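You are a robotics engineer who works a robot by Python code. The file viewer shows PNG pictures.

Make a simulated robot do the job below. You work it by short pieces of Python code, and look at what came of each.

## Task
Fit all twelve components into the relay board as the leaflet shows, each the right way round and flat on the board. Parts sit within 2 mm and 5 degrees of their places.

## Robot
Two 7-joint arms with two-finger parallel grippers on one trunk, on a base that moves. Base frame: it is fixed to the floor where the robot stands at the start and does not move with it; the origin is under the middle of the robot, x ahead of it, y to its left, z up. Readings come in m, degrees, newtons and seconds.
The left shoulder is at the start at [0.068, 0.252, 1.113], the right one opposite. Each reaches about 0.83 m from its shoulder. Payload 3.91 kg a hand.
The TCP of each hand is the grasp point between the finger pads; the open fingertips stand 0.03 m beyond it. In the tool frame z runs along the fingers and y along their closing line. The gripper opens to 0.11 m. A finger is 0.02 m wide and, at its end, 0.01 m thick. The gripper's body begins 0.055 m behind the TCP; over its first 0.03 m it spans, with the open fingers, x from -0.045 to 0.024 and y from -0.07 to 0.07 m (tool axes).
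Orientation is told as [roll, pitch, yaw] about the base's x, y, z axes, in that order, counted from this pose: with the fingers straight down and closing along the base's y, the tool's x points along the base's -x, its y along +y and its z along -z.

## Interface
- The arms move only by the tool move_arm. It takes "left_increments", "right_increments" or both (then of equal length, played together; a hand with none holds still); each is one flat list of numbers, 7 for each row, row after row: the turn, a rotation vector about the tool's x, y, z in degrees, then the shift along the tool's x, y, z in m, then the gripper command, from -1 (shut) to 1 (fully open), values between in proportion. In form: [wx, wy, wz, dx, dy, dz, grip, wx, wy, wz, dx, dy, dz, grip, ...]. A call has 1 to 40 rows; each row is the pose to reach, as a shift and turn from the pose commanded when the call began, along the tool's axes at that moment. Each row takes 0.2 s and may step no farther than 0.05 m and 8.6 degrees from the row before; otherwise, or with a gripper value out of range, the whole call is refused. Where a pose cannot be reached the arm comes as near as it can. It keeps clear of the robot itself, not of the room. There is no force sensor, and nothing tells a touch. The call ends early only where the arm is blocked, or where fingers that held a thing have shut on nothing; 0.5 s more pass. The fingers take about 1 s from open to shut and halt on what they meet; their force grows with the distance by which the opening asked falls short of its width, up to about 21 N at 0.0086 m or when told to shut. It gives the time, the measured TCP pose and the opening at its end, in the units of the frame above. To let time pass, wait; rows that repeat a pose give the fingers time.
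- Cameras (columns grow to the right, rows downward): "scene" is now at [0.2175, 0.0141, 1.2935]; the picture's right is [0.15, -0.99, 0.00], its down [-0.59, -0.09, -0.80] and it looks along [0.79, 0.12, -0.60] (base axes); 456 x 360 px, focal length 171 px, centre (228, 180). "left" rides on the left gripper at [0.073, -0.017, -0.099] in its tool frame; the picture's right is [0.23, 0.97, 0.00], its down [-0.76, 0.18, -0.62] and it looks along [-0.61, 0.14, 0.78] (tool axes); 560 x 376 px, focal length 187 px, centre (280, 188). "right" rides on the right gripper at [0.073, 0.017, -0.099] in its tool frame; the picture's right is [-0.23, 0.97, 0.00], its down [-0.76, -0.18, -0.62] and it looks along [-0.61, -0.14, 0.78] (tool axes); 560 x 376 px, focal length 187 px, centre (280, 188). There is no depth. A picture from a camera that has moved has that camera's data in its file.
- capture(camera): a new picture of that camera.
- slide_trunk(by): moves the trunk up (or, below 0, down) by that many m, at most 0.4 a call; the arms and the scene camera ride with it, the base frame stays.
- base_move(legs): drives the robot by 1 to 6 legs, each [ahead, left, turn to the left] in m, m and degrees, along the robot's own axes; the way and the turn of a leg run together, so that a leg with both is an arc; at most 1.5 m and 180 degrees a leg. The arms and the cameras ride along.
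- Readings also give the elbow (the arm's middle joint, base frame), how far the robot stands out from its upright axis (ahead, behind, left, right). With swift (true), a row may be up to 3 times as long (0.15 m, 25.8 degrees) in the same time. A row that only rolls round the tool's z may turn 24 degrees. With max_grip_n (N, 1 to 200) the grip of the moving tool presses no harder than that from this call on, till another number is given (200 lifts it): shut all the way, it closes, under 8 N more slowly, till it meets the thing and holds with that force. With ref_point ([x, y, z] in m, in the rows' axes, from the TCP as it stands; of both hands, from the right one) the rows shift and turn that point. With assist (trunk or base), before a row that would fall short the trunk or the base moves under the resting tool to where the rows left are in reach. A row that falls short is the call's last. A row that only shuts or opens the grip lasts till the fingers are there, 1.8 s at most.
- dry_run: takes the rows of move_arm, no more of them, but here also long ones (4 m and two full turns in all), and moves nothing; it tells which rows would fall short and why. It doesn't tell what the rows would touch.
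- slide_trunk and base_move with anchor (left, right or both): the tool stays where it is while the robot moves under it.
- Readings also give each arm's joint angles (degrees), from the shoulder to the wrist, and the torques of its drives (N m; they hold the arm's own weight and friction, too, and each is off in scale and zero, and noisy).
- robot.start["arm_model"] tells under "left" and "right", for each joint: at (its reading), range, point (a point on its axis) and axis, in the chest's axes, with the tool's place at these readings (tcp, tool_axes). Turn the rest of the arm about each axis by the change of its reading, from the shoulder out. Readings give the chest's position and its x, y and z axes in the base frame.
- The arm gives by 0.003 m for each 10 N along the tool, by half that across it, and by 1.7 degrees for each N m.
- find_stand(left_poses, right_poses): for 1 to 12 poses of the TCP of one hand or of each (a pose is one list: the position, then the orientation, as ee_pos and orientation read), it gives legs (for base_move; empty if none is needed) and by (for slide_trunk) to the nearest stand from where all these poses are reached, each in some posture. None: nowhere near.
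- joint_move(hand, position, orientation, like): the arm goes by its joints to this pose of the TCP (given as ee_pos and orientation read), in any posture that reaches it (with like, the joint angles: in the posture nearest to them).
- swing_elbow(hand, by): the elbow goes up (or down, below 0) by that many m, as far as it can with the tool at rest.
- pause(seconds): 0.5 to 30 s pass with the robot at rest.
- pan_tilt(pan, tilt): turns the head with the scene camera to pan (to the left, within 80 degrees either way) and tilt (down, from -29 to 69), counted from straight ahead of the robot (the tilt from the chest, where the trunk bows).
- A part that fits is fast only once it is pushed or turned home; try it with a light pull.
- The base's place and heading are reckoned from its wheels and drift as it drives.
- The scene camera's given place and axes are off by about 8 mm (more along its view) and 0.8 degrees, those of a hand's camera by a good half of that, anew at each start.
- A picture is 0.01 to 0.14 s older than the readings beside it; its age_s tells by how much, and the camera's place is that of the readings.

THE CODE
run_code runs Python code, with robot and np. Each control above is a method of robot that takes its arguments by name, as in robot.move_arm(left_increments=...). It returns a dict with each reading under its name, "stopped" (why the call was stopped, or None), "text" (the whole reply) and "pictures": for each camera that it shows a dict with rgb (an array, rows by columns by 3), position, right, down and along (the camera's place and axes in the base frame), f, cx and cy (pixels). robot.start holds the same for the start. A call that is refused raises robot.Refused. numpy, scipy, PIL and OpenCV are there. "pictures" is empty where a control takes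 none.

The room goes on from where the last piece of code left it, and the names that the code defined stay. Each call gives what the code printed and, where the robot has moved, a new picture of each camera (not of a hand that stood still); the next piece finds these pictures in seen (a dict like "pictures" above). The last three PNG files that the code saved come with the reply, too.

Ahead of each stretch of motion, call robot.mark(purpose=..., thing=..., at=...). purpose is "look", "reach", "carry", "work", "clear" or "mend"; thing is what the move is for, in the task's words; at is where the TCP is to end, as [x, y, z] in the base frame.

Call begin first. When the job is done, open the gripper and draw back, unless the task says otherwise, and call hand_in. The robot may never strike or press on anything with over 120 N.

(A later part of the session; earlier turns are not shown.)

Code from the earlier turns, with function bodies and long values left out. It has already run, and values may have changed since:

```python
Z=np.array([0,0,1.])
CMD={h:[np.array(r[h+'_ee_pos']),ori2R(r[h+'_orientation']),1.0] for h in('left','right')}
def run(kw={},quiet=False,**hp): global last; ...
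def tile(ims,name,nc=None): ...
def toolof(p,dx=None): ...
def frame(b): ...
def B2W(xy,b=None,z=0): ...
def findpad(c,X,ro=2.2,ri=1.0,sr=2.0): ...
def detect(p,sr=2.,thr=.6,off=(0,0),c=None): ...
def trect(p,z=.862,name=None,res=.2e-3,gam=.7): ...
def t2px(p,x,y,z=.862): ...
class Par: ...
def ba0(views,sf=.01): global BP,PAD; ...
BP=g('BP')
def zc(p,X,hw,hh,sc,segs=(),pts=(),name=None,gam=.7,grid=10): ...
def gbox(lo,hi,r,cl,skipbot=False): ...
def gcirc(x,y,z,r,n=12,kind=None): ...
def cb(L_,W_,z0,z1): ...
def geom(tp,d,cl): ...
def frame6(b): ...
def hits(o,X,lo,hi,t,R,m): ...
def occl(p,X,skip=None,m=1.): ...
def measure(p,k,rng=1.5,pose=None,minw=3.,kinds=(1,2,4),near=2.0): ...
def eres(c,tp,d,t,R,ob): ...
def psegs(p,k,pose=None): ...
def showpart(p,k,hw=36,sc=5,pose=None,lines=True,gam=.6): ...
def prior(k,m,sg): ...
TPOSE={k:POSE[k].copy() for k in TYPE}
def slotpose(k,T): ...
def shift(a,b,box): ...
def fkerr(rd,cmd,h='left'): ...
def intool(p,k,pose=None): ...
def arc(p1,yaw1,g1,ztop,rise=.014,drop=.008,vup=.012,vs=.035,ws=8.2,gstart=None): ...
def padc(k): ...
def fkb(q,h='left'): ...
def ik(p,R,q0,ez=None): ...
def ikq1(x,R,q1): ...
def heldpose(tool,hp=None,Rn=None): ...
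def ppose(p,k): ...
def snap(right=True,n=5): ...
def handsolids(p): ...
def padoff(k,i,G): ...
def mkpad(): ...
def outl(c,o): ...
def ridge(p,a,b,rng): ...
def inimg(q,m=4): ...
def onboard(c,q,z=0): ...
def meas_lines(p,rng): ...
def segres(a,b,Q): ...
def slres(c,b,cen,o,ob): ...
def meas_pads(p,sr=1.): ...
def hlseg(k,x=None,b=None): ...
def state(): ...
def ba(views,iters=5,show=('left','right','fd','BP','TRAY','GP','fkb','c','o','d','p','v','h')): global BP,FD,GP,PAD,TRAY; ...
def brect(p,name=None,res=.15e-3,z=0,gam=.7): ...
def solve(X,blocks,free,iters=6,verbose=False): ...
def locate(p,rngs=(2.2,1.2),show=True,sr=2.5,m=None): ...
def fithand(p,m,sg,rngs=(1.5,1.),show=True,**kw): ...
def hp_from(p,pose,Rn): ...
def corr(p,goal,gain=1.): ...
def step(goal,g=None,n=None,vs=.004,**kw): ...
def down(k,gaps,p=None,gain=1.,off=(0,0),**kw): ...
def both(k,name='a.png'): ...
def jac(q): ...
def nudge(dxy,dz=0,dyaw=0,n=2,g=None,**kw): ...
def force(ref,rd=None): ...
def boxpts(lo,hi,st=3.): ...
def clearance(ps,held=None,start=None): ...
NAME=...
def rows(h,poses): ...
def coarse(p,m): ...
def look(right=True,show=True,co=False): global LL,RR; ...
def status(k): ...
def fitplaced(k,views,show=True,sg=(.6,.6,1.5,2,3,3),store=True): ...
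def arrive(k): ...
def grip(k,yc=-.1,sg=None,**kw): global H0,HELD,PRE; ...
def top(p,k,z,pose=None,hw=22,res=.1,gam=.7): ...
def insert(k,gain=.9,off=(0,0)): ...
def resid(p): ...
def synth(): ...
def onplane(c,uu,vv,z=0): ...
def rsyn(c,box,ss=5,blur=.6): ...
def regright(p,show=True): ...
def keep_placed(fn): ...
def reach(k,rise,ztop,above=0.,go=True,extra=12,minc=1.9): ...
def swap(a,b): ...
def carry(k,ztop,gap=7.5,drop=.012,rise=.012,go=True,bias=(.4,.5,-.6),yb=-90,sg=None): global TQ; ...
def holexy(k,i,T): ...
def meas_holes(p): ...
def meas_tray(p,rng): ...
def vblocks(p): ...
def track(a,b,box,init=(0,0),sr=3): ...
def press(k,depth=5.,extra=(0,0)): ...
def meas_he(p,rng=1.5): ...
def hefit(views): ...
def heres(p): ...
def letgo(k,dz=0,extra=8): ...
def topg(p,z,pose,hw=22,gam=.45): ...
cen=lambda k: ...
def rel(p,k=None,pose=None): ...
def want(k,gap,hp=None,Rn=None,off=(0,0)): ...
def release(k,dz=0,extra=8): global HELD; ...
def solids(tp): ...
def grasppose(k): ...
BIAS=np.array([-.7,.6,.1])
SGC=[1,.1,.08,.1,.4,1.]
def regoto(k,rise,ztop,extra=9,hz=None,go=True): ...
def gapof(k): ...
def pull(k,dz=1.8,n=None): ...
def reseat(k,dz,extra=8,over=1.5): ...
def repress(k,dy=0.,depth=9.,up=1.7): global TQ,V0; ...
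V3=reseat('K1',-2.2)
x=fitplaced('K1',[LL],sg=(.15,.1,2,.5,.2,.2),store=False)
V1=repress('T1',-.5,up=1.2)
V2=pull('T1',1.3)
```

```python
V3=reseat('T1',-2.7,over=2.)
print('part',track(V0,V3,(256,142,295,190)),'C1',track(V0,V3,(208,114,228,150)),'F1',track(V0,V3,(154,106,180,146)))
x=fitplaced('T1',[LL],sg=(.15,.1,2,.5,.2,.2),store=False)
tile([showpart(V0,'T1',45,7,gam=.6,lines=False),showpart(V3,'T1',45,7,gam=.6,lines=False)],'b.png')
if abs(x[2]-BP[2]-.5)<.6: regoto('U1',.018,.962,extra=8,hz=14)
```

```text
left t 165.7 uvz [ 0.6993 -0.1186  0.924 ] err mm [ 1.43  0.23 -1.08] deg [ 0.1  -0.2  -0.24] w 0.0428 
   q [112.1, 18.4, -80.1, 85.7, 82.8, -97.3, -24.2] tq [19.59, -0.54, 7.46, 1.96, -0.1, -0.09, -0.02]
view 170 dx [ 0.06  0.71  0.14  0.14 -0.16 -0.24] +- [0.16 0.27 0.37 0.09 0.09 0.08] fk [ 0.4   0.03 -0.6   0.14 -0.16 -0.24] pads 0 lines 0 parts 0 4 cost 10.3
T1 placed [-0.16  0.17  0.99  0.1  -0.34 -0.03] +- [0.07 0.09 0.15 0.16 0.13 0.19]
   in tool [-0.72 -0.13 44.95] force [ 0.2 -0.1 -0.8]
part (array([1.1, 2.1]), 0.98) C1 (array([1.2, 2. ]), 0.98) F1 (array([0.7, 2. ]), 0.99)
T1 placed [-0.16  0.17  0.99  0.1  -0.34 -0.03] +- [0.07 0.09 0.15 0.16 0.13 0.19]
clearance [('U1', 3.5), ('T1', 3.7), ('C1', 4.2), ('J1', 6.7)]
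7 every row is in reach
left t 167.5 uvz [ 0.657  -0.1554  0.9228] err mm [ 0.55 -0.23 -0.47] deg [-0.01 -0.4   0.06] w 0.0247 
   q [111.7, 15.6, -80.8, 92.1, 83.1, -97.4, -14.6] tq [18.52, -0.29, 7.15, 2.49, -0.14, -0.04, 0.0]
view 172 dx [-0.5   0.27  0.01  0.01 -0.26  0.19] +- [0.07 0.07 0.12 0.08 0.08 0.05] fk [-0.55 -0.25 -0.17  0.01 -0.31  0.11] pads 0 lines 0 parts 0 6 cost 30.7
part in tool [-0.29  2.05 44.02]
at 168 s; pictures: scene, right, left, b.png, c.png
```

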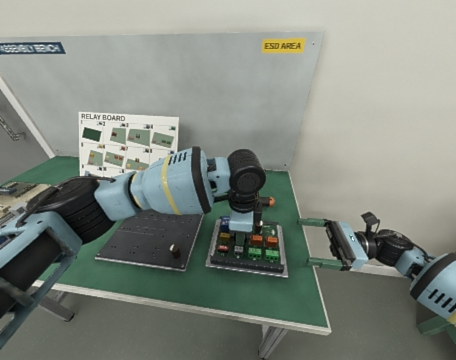

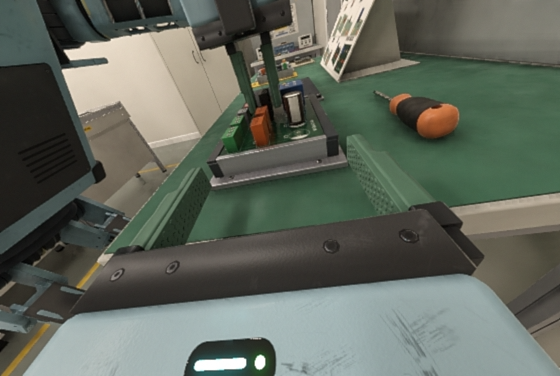

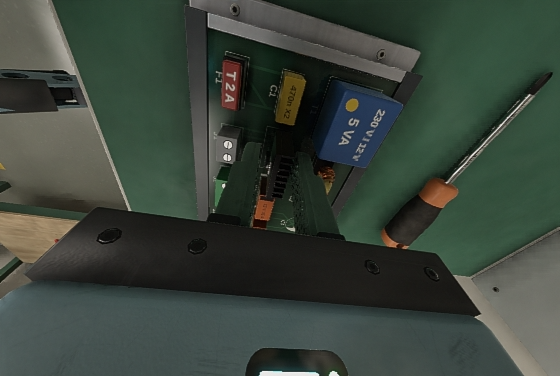

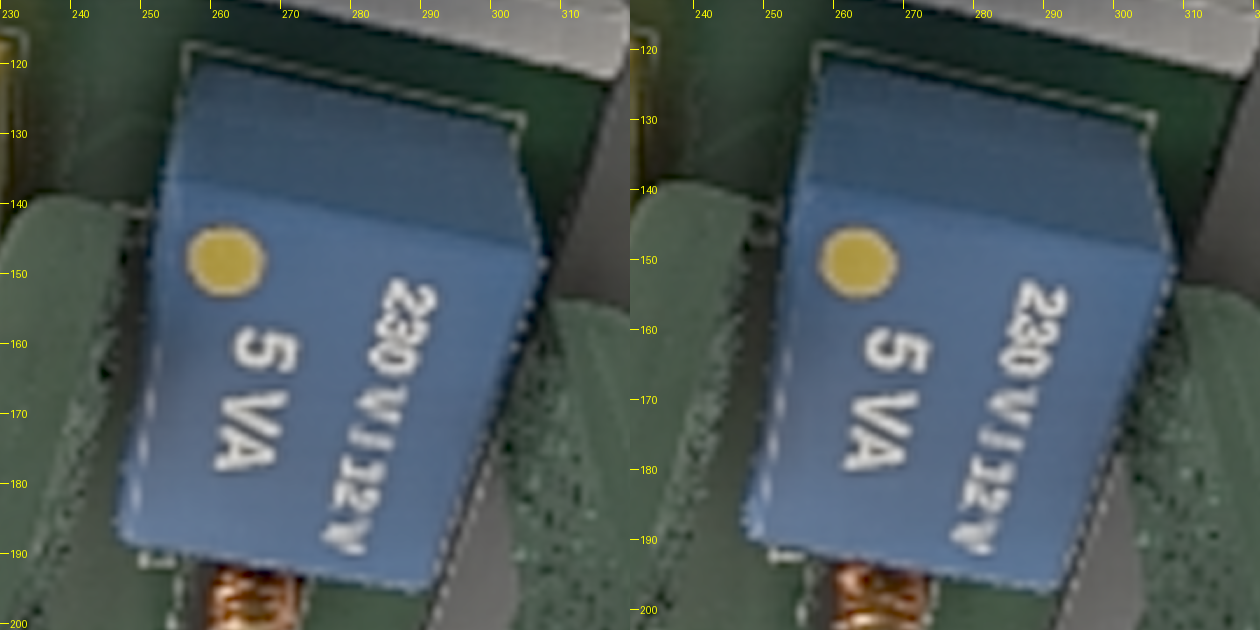

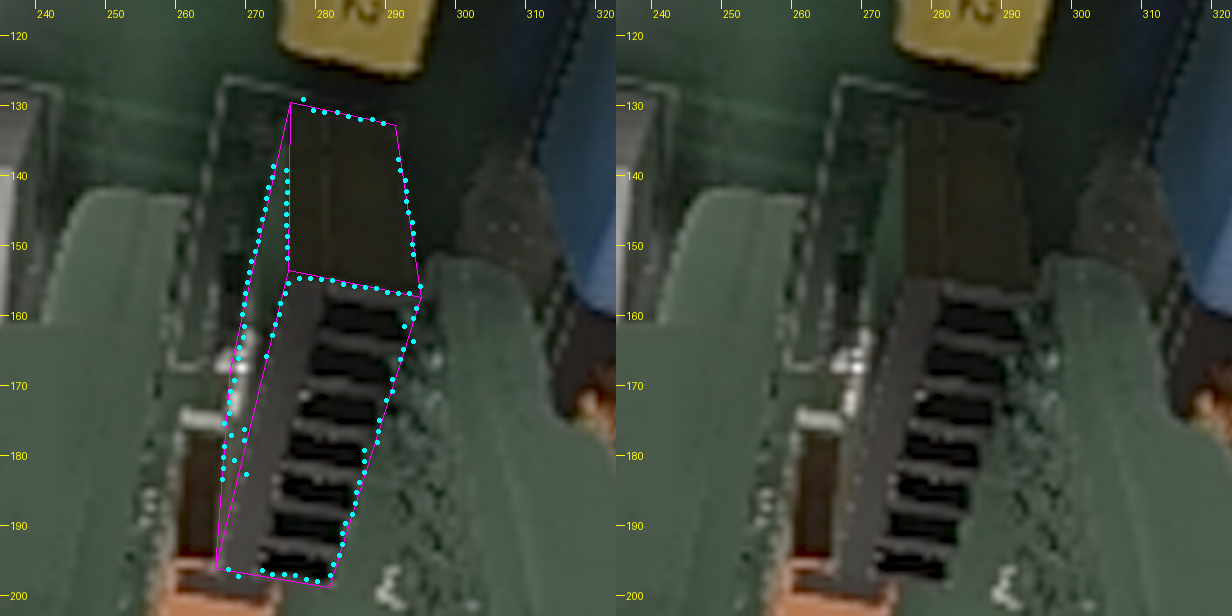

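```python
V1=repress('U1',-.2,up=1.6)
print('part',track(V0,V1,(273,156,290,196)),'C1',track(V0,V1,(276,84,300,126)),'F1',track(V0,V1,(220,60,244,110)),'J1',track(V0,V1,(214,134,236,164)))
tile([showpart(V0,'U1',45,7,gam=.6,lines=False),showpart(V1,'U1',45,7,gam=.6,lines=False)],'c.png')
```

```text
view 174 dx [-0.54  0.25  0.01  0.03 -0.28  0.18] +- [0.07 0.07 0.12 0.08 0.08 0.06] fk [-0.55 -0.25 -0.17  0.01 -0.31  0.11] pads 0 lines 0 parts 0 5 cost 26.2
U1 placed [ 0.11  0.09 -0.53  0.01  0.12  0.06] +- [0.1  0.07 0.25 0.14 0.18 0.22]
   in tool [-0.32  2.   44.55] force [-0. -0. -0.]
left t 169.5 uvz [ 0.6558 -0.154   0.9248] err mm [-0.45  1.11 -0.07] deg [-0.01 -0.4   0.06] w 0.0155 
   q [111.7, 15.6, -80.5, 92.2, 83.1, -97.7, -14.5] tq [18.86, -1.19, 7.46, 1.75, 0.0, -0.2, -0.02]
view 176 dx [-0.96  0.32  0.53  0.03 -0.31  0.16] +- [0.07 0.08 0.12 0.08 0.08 0.05] fk [-1.34  0.18  0.17  0.01 -0.32  0.13] pads 0 lines 0 parts 0 5 cost 27.8
U1 placed [ 0.14 -0.26  1.46  0.24  0.13  0.02] +- [0.09 0.07 0.24 0.16 0.18 0.28]
   in tool [-0.42  2.25 44.68] force [ 0.5 -0.4 -1. ]
part (array([-0.5,  0.1]), 0.89) C1 (array([ 0.8, -0.8]), 0.94) F1 (array([ 1.5, -0.2]), 0.96) J1 (array([ 1.3, -1.1]), 0.94)
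at 170 s; pictures: scene, right, left, c.png
```

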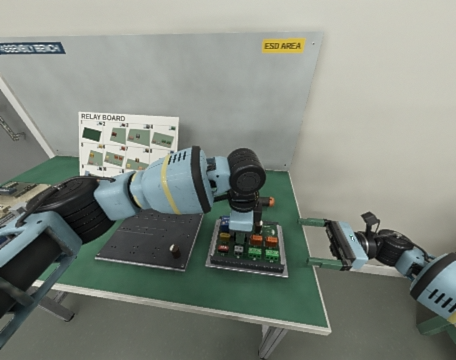

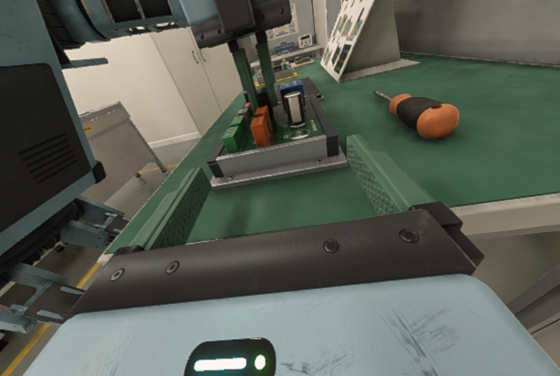

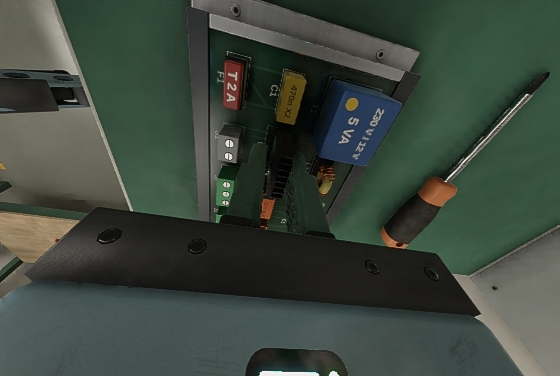

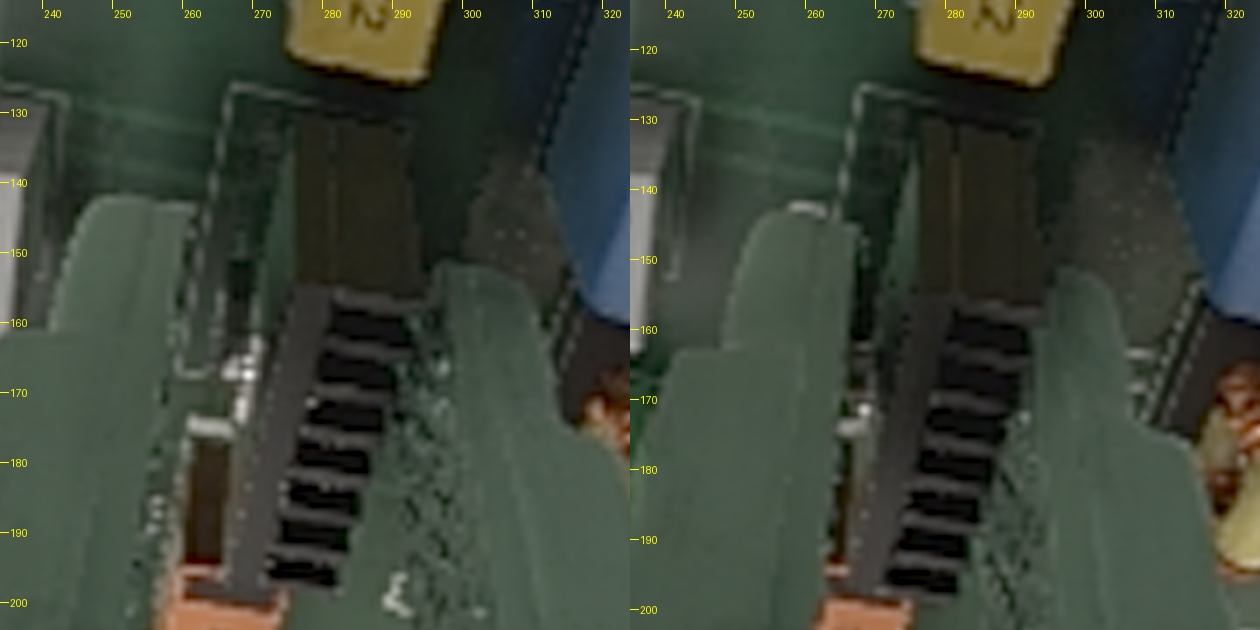

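```python
V3=reseat('U1',-2.0,over=2.)
print('part',track(V0,V3,(273,156,290,196)),'C1',track(V0,V3,(276,84,300,126)),'F1',track(V0,V3,(220,60,244,110)),'J1',track(V0,V3,(214,134,236,164)),'K1',track(V0,V3,(256,200,272,222)))
x=fitplaced('U1',[LL],sg=(.15,.1,2,.5,.2,.2),store=False)
tile([showpart(V0,'U1',45,7,gam=.6,lines=False),showpart(V3,'U1',45,7,gam=.6,lines=False)],'b.png')
print(TPOSE['C3'],BIAS)
if abs(x[2]-BP[2]+.3)<.7:
    if reach('C3',.028,.962): arrive('C3')
```

```text
left t 170.2 uvz [ 0.6568 -0.1542  0.9218] err mm [ 0.55  0.96 -0.07] deg [0.   0.   0.16] w 0.0243 
   q [111.4, 15.5, -80.6, 91.9, 83.1, -97.5, -14.8] tq [18.47, -0.17, 7.16, 2.4, -0.15, -0.06, 0.05]
view 178 dx [-0.77  0.22  0.18 -0.02  0.06  0.14] +- [0.08 0.07 0.13 0.08 0.08 0.05] fk [-0.37 -0.11 -0.31 -0.03  0.04  0.12] pads 0 lines 0 parts 0 5 cost 27.2
U1 placed [ 0.12 -0.13 -0.58  0.15  0.13 -0.03] +- [0.09 0.07 0.26 0.14 0.18 0.24]
   in tool [-0.25  2.48 43.35] force [-0.1 -0.1  0. ]
part (array([0.3, 1. ]), 0.92) C1 (array([1. , 0.8]), 0.96) F1 (array([0.6, 0.7]), 0.97) J1 (array([0.5, 0.9]), 0.95) K1 (array([0.6, 1.1]), 0.97)
U1 placed [ 0.12 -0.13 -0.58  0.15  0.13 -0.03] +- [0.09 0.07 0.26 0.14 0.18 0.24]
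[604.1143  12.6512 861.7992 178.8449] [-0.7  0.6  0.1]
clearance [('U1', 3.7), ('C3', 5.3), ('T1', 6.2), ('J1', 6.5)]
27 every row is in reach
left t 176.1 uvz [0.6074 0.012  0.9052] err mm [ 2.54 -0.04 -0.5 ] deg [-0.   -0.1  -0.13] w 0.0333 
   q [108.9, 45.9, -81.5, 117.1, 84.6, -94.3, 160.2] tq [15.42, 0.74, 7.02, 2.01, -0.11, -0.07, -0.03]
view 180 dx [ 0.26 -0.05 -0.39  0.    0.05 -0.1 ] +- [0.07 0.1  0.14 0.07 0.06 0.04] fk [ 0.35  0.18 -0.52 -0.01 -0.01 -0.08] pads 0 lines 0 parts 1 0 cost 15.4
part in tool [-0.63  0.94 43.51]
at 176 s; pictures: scene, right, left, b.png, c.png
```

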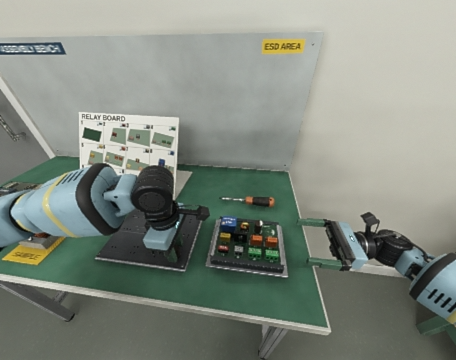

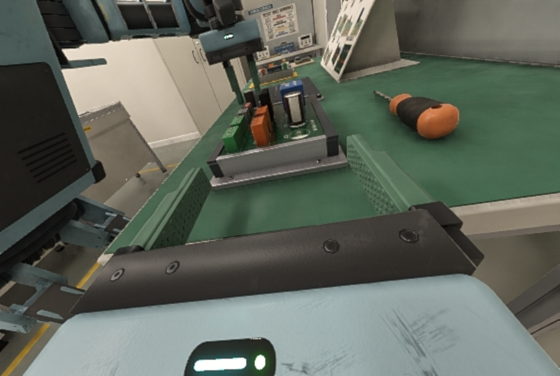

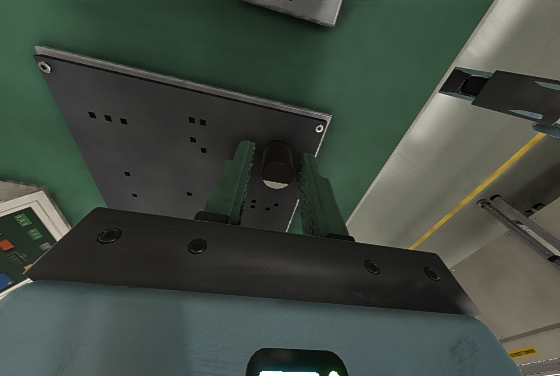

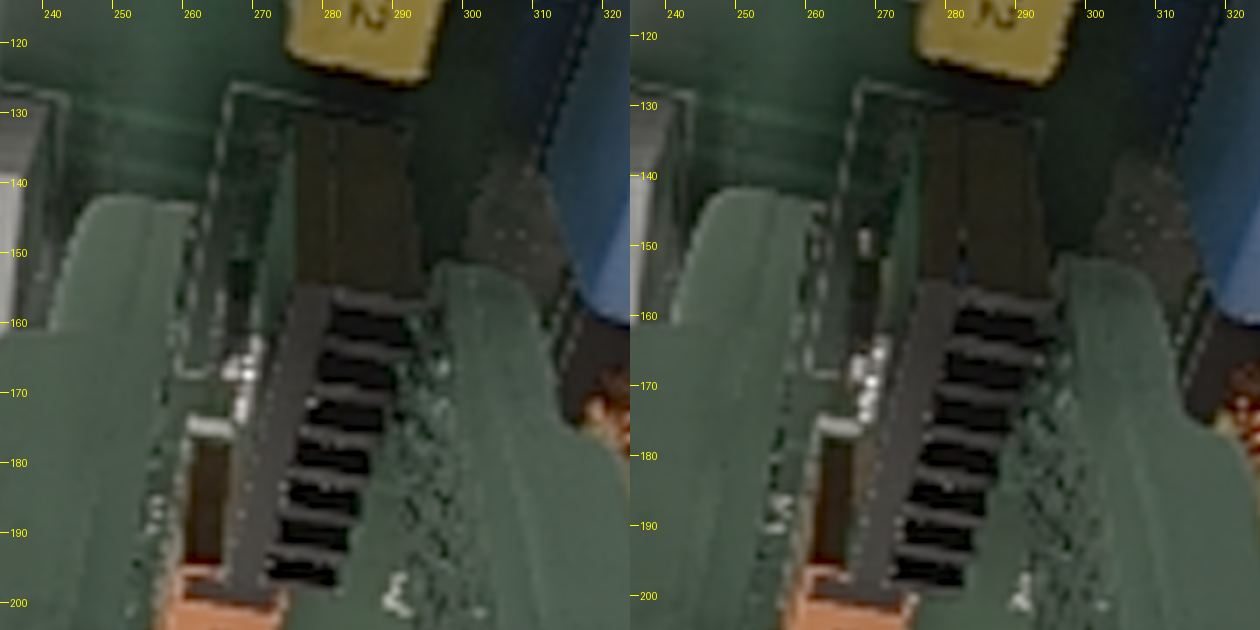

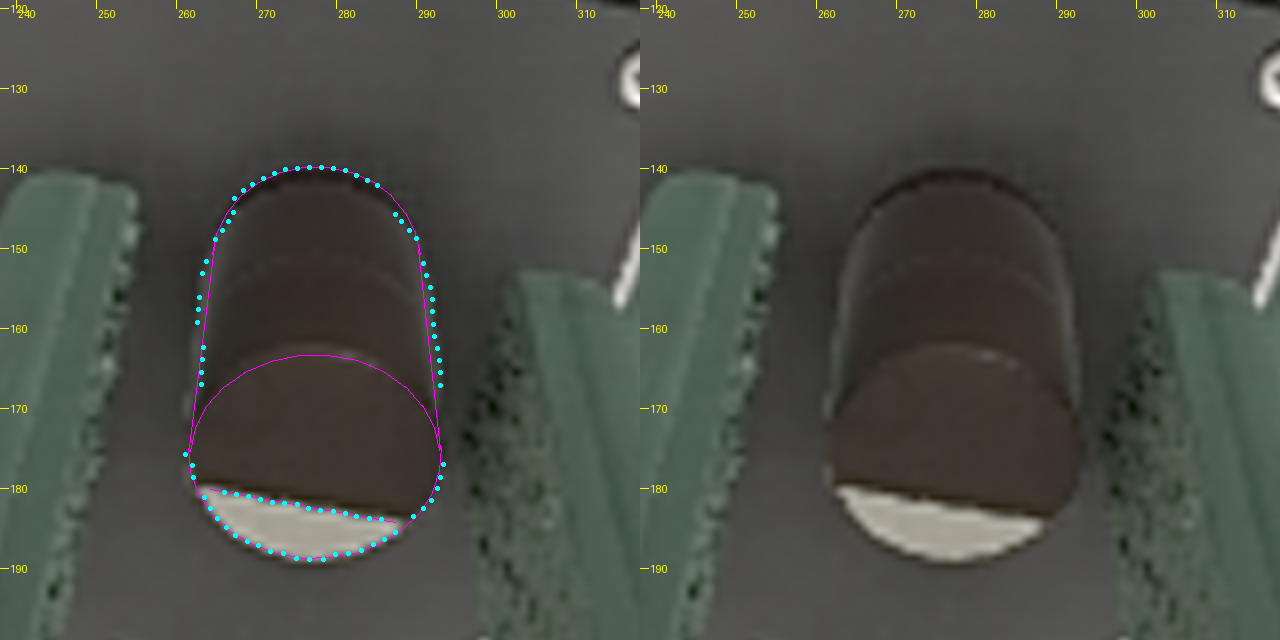

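```python
grip('C3',yc=-.15,sg=SGC)
```

```text
left t 177.1 uvz [0.606  0.0119 0.9045] err mm [ 1.91 -0.21 -1.2 ] deg [-0.   -0.1  -0.13] w 0.0207 
   q [108.8, 45.9, -81.5, 117.4, 84.5, -94.4, 160.4] tq [15.59, 0.33, 6.92, 2.06, -0.02, -0.06, -0.04]
view 181 dx [-0.26 -0.19 -0.45  0.06  0.01 -0.12] +- [0.1  0.13 0.19 0.08 0.07 0.05] fk [-0.07 -0.17 -1.22  0.04 -0.01 -0.13] pads 0 lines 0 parts 0 0 cost 6.5
from tray [-0.73 -0.3  43.46  0.01  0.06  0.07] pre [-0.63  0.94 43.51  0.05  0.    0.09]
in hand [-0.68 -0.11 43.46  0.02  0.02  0.06] +- [0.1  0.08 0.08 0.1  0.22 0.82] n 54 cost 9.4
at 177 s; pictures: scene, right, left, b.png
```

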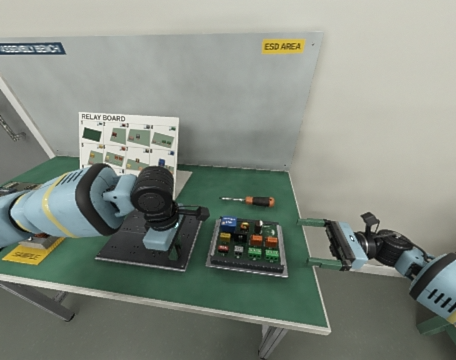

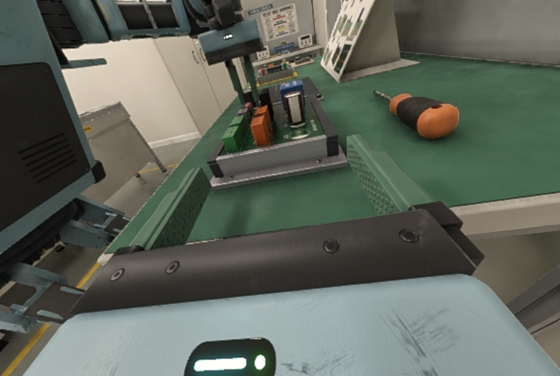

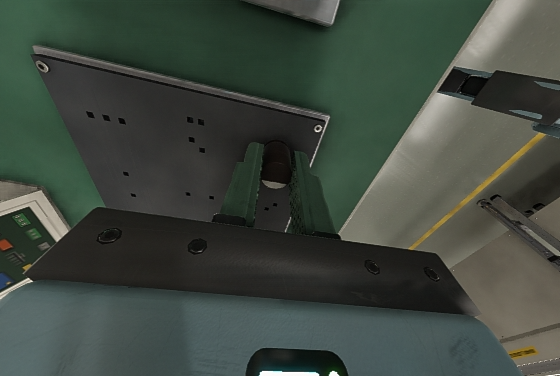

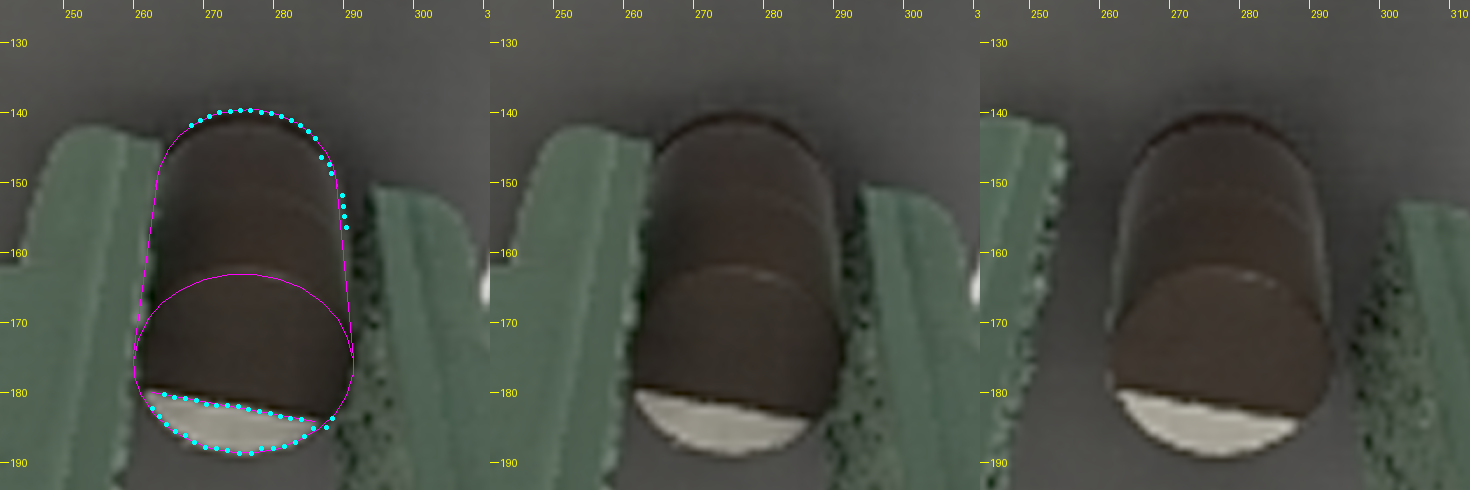

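```python
carry('C3',.979,drop=.031,bias=(-.3,0,0),gap=8.5,rise=.014,sg=[.3,.1,.05,.1,.3,.7])
```

```text
clearance [('rail', 10.4), ('C2', 12.6), ('U1', 13.2), ('K2', 15.2)]
28 every row is in reach
left t 183.0 uvz [ 0.6965 -0.2399  0.9298] err mm [ 0.43 -0.83 -1.43] deg [ 0.11 -0.08  0.1 ] w 0.0207 
   q [115.8, -1.6, -84.0, 66.8, 84.8, -94.6, -22.0] tq [19.9, -0.49, 6.34, 1.75, -0.14, -0.06, 0.06]
view 182 dx [-0.2  -1.18 -0.95  0.16 -0.01  0.19] +- [0.08 0.09 0.18 0.08 0.07 0.05] fk [-0.14 -1.29 -1.27  0.19  0.02  0.12] pads 0 lines 0 parts 0 6 cost 42.4
   REL [1.05 0.13 7.55 0.   0.16 0.19]
in hand [-0.8  -0.05 43.46  0.04 -0.18  0.01] +- [0.11 0.08 0.05 0.1  0.22 0.64] n 50 cost 12.8
   REL [ 1.18  0.19  7.54 -0.01 -0.03  0.24]
at 183 s; pictures: scene, right, left, a.png
```

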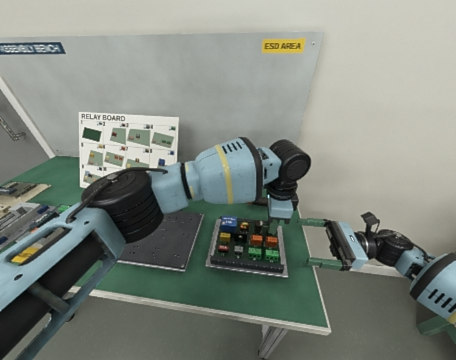

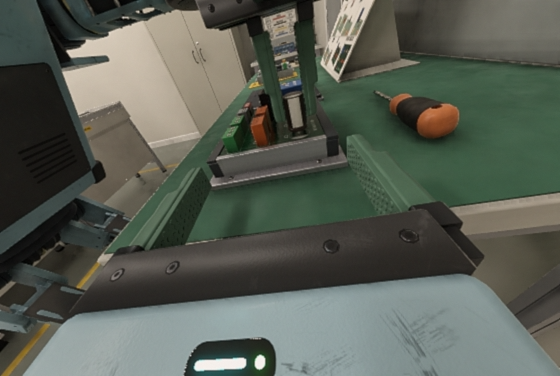

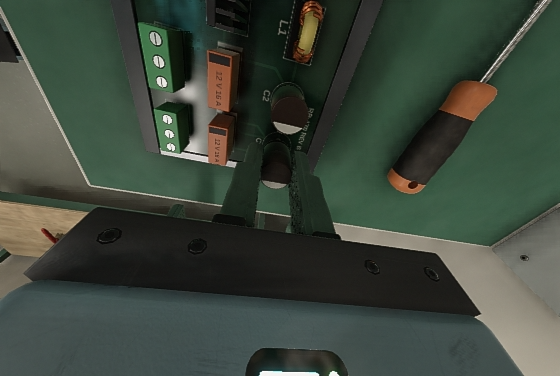

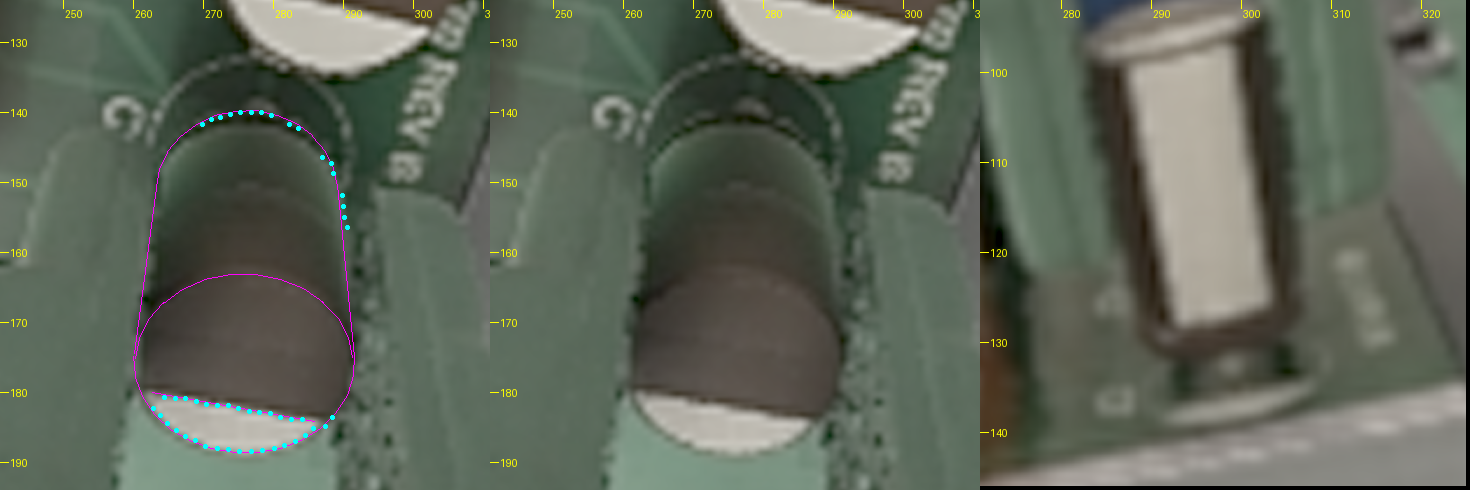

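```python
ok=insert('C3',gain=.8);print(ok)
```

```text
left t 184.1 uvz [ 0.6961 -0.239   0.9262] err mm [ 0.26 -0.82  0.01] deg [0.05 0.13 0.  ] w 0.0207 
   q [115.4, -1.4, -84.1, 67.0, 84.5, -94.3, -22.4] tq [19.21, -0.79, 6.5, 1.52, -0.16, -0.14, -0.06]
view 184 dx [ 0.61 -0.31  0.39  0.05  0.09  0.03] +- [0.08 0.08 0.16 0.07 0.07 0.05] fk [ 0.3  -0.99 -0.04  0.09  0.12 -0.02] pads 0 lines 0 parts 0 6 cost 40.4
   REL [-0.58  0.68  3.85 -0.1  -0.08 -0.12]
   force [ 0.1 -0.2  0.4]
True
at 184 s; pictures: scene, right, left, a.png
```

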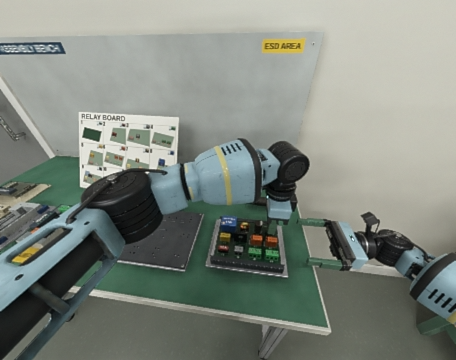

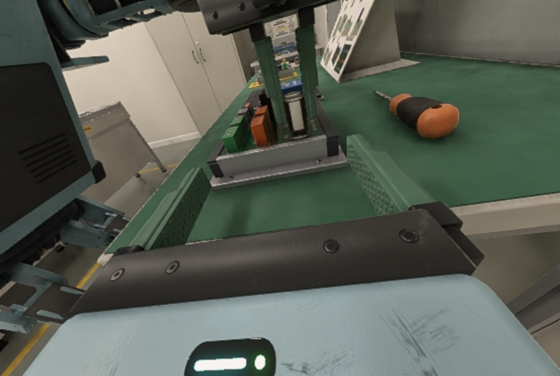

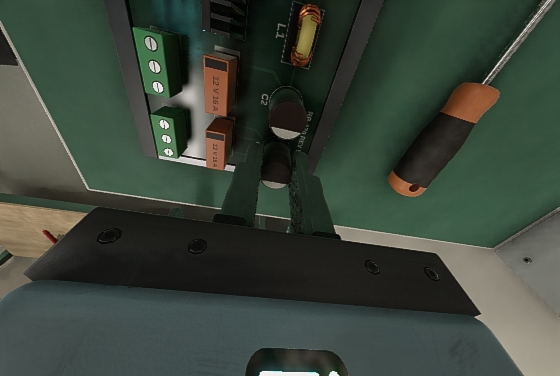

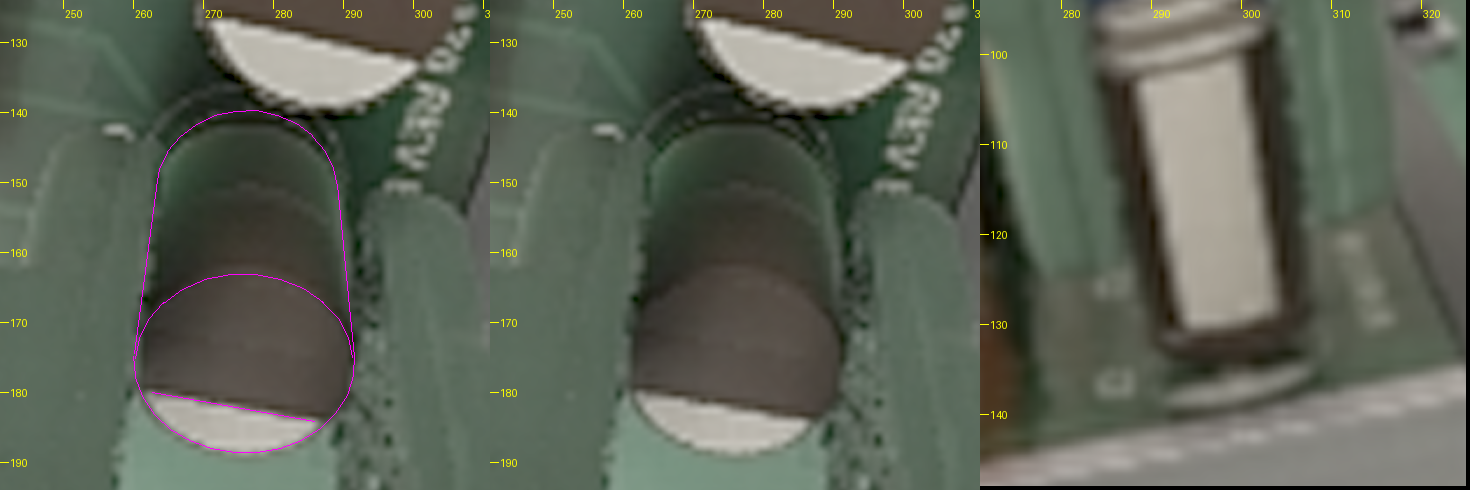

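```python
robot.mark(purpose='work',thing=NAME['C3'],at=[float(x) for x in want('C3',0)[0]])
p0,Rc,_=CMD['left'];tb,Rb=frame(BP)
run(left=[(p0+Rb@np.array([.4,-.5,z])*1e-3,Rc,-1.) for z in(-.4,-1.8,-3.8)]);status('C3')
print((CMD['left'][0][2]-want('C3',0)[0][2])*1e3)
```

```text
left t 184.8 uvz [ 0.6974 -0.2386  0.9237] err mm [ 2.01 -0.03  1.31] deg [0.05 0.13 0.  ] w 0.0207 
   q [115.2, -1.3, -84.2, 67.2, 84.3, -94.1, -22.3] tq [18.99, -0.44, 5.68, 1.77, -0.08, -0.09, -0.07]
view 186 dx [0.39 0.01 1.61 0.04 0.04 0.08] +- [0.07 0.08 0.16 0.07 0.07 0.05] fk [ 0.38 -0.5   1.11  0.08  0.07 -0.01] pads 0 lines 0 parts 0 6 cost 41.0
   REL [-0.49 -0.    1.27 -0.05 -0.09 -0.07]
   force [ 0.3 -0.1  2. ]
-0.3387997027273215
at 185 s; pictures: scene, right, a.png
```

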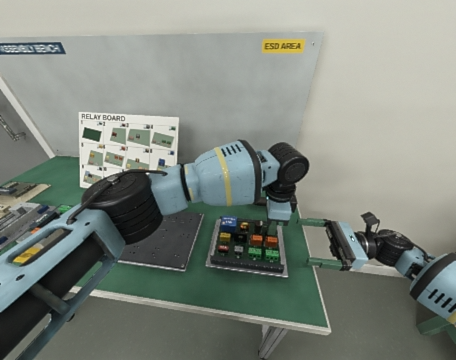

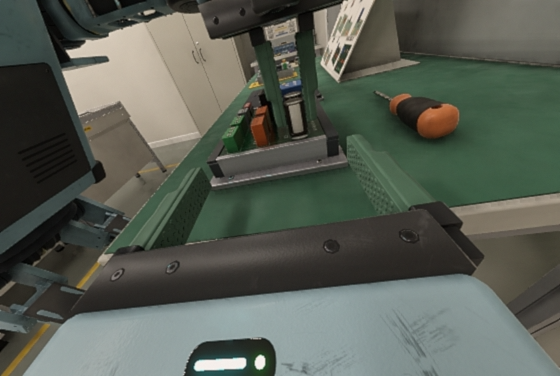

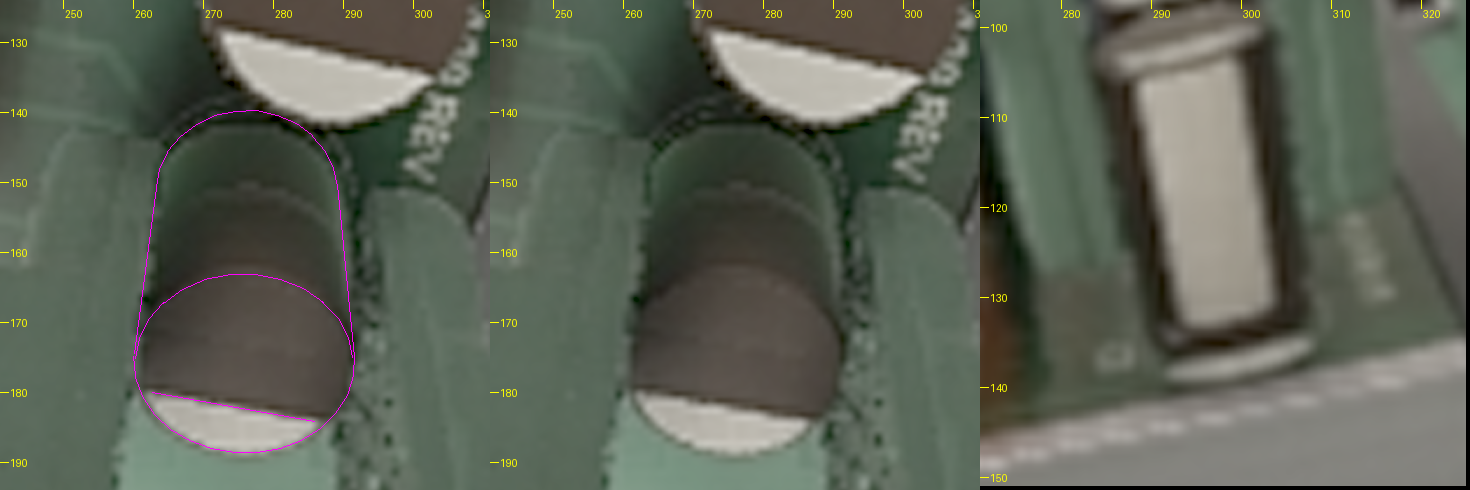

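```python
V0=LL;R0v=RR
p0,Rc,_=CMD['left'];p0=p0+Rb@np.array([.3,0,0])*1e-3
run(left=[(p0+Z*z*1e-3,Rc,-1.) for z in(-3.5,-7,-9.8,-9.8,-5,0,3.)]);status('C3')
print('part',track(V0,LL,(262,176,290,191)),'C2',track(V0,LL,(270,120,304,143)),'K1',track(V0,LL,(200,55,240,120)),'side',track(R0v,RR,(287,103,304,134)))
```

```text
left t 186.5 uvz [ 0.6975 -0.2388  0.9234] err mm [ 2.18  0.13 -1.99] deg [-0.15 -0.06  0.  ] w 0.0207 
   q [115.0, -1.2, -83.8, 67.5, 84.0, -94.1, -22.2] tq [20.46, -0.39, 7.35, 2.19, 0.0, -0.19, -0.02]
view 188 dx [ 0.65  0.19 -2.06 -0.17 -0.05  0.06] +- [0.07 0.08 0.15 0.07 0.07 0.05] fk [ 0.82 -0.11 -2.35 -0.18 -0.06 -0.04] pads 0 lines 0 parts 0 6 cost 42.3
   REL [-0.21  0.33  0.61  0.05 -0.3  -0.09]
   force [ 1.  -0.4 -2.6]
part (array([0., 0.]), 1.0) C2 (array([-0.4,  0.2]), 0.98) K1 (array([-0.9, -0.3]), 0.99) side (array([-0.1,  0.3]), 1.0)
at 187 s; pictures: scene, right, a.png
```

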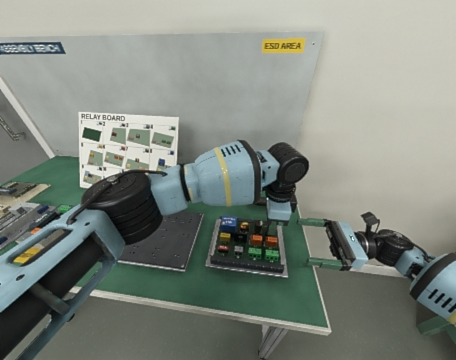

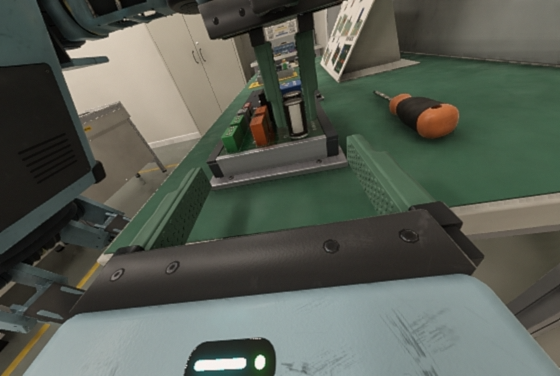

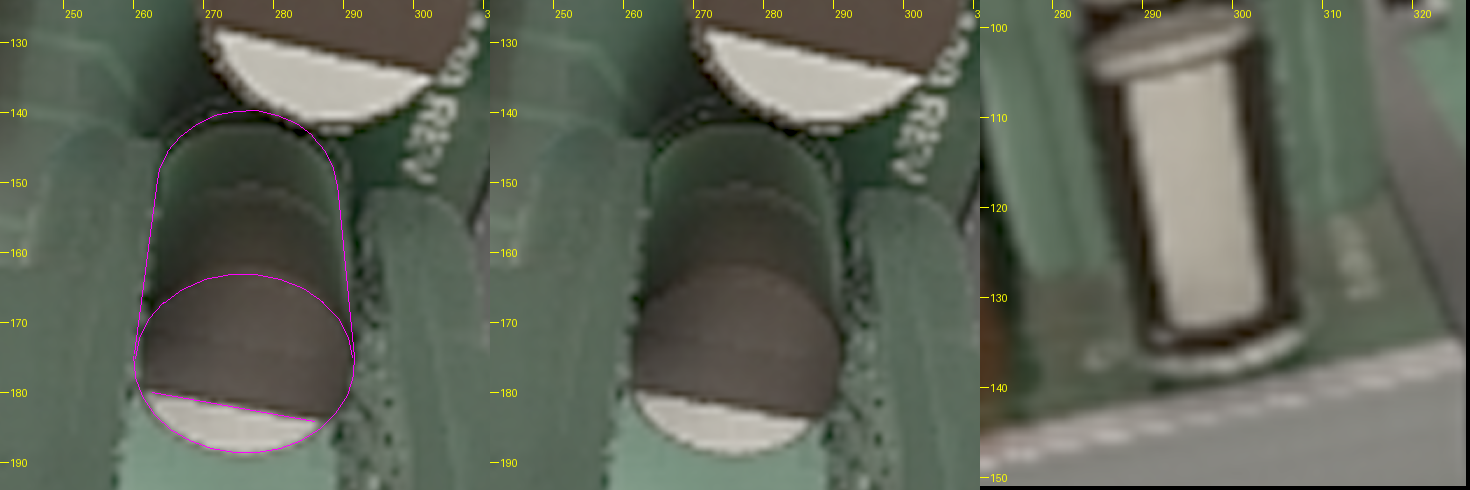

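```python
V1=LL;R1v=RR
nudge((0,0),1.3,0,n=1);status('C3')
print('part',track(V1,LL,(262,176,290,191)),'C2',track(V1,LL,(270,120,304,143)),'K1',track(V1,LL,(200,55,240,120)),'side',track(R1v,RR,(287,103,304,134)))
```

```text
left t 187.0 uvz [ 0.6965 -0.2387  0.9244] err mm [ 1.16  0.18 -2.29] deg [-0.45 -0.06  0.  ] w 0.0207 
   q [115.0, -1.0, -83.6, 67.6, 84.1, -94.1, -22.2] tq [21.98, -1.02, 7.78, 2.44, -0.05, -0.28, -0.01]
view 190 dx [ 0.65  0.31 -3.29 -0.35 -0.04  0.11] +- [0.08 0.08 0.16 0.07 0.07 0.05] fk [ 0.53  0.   -1.95 -0.44 -0.01  0.02] pads 0 lines 0 parts 0 6 cost 50.3
   REL [-0.2   0.32  0.68  0.04 -0.48 -0.04]
   force [ 1.2 -0.6 -5.1]
part (array([0., 0.]), 1.0) C2 (array([ 0. , -0.1]), 0.99) K1 (array([0., 0.]), 1.0) side (array([ 0. , -1.7]), 1.0)
at 187 s; pictures: scene, right, a.png
```

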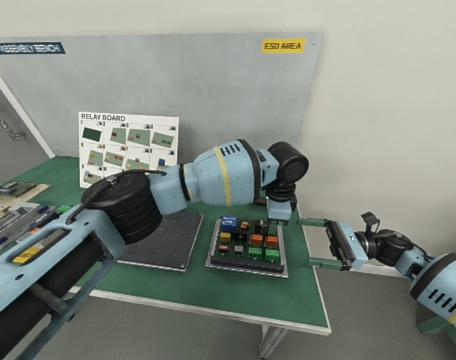

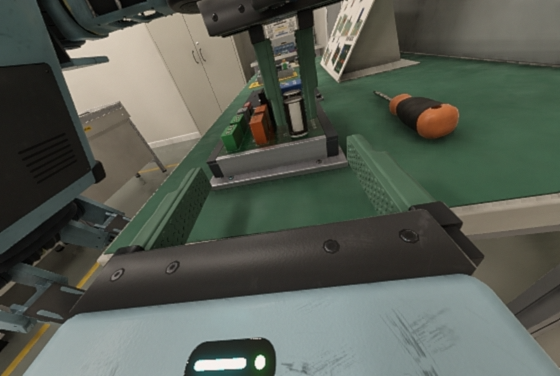

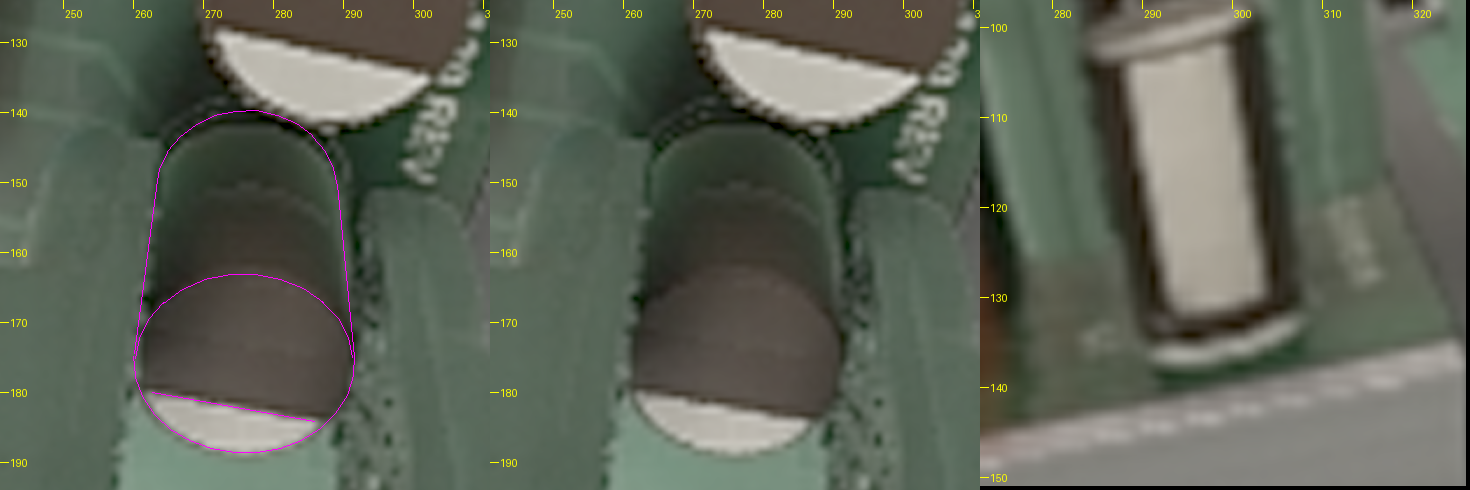

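```python
R2v=RR
letgo('C3',-3.8)
for nm,bx in dict(cap=(287,103,304,134),J3=(222,125,246,153),K2=(250,112,270,147),rail=(225,148,325,170)).items(): print(nm,'pull',track(R1v,R2v,bx),'now',track(R1v,RR,bx),'vs before press',track(R0v,RR,bx))
```

```text
left t 187.9 uvz [ 0.6961 -0.2379  0.9213] err mm [ 0.76  1.01 -1.59] deg [ 0.05  0.03 -0.1 ] w 0.0288 
   q [114.9, -1.3, -83.9, 67.3, 83.9, -94.3, -22.2] tq [20.33, -1.09, 6.27, 1.67, -0.1, -0.15, -0.04]
view 192 dx [0.62 0.11 0.2  0.04 0.04 0.05] +- [0.07 0.08 0.16 0.07 0.07 0.05] fk [ 0.16  0.08 -0.54  0.09  0.03 -0.04] pads 0 lines 0 parts 0 6 cost 41.8
C3 placed [-0.02  0.14 -0.   -0.   -0.    0.01] +- [0.09 0.08 0.02 0.05 0.05 0.87]
cap pull (array([ 0. , -1.7]), 1.0) now (array([0.2, 0.5]), 0.99) vs before press (array([0.1, 0.8]), 0.99)
J3 pull (array([-0.4, -1.1]), 0.96) now (array([0.3, 0.2]), 0.99) vs before press (array([-0.3,  0. ]), 0.99)
K2 pull (array([-0.2, -1.4]), 0.97) now (array([0.1, 0.4]), 0.97) vs before press (array([-0.3,  0. ]), 0.98)
rail pull (array([0.2, 0. ]), 0.98) now (array([ 0.1, -0.1]), 0.98) vs before press (array([-0.3,  0. ]), 0.99)
at 188 s; pictures: scene, right, left, b.png
```

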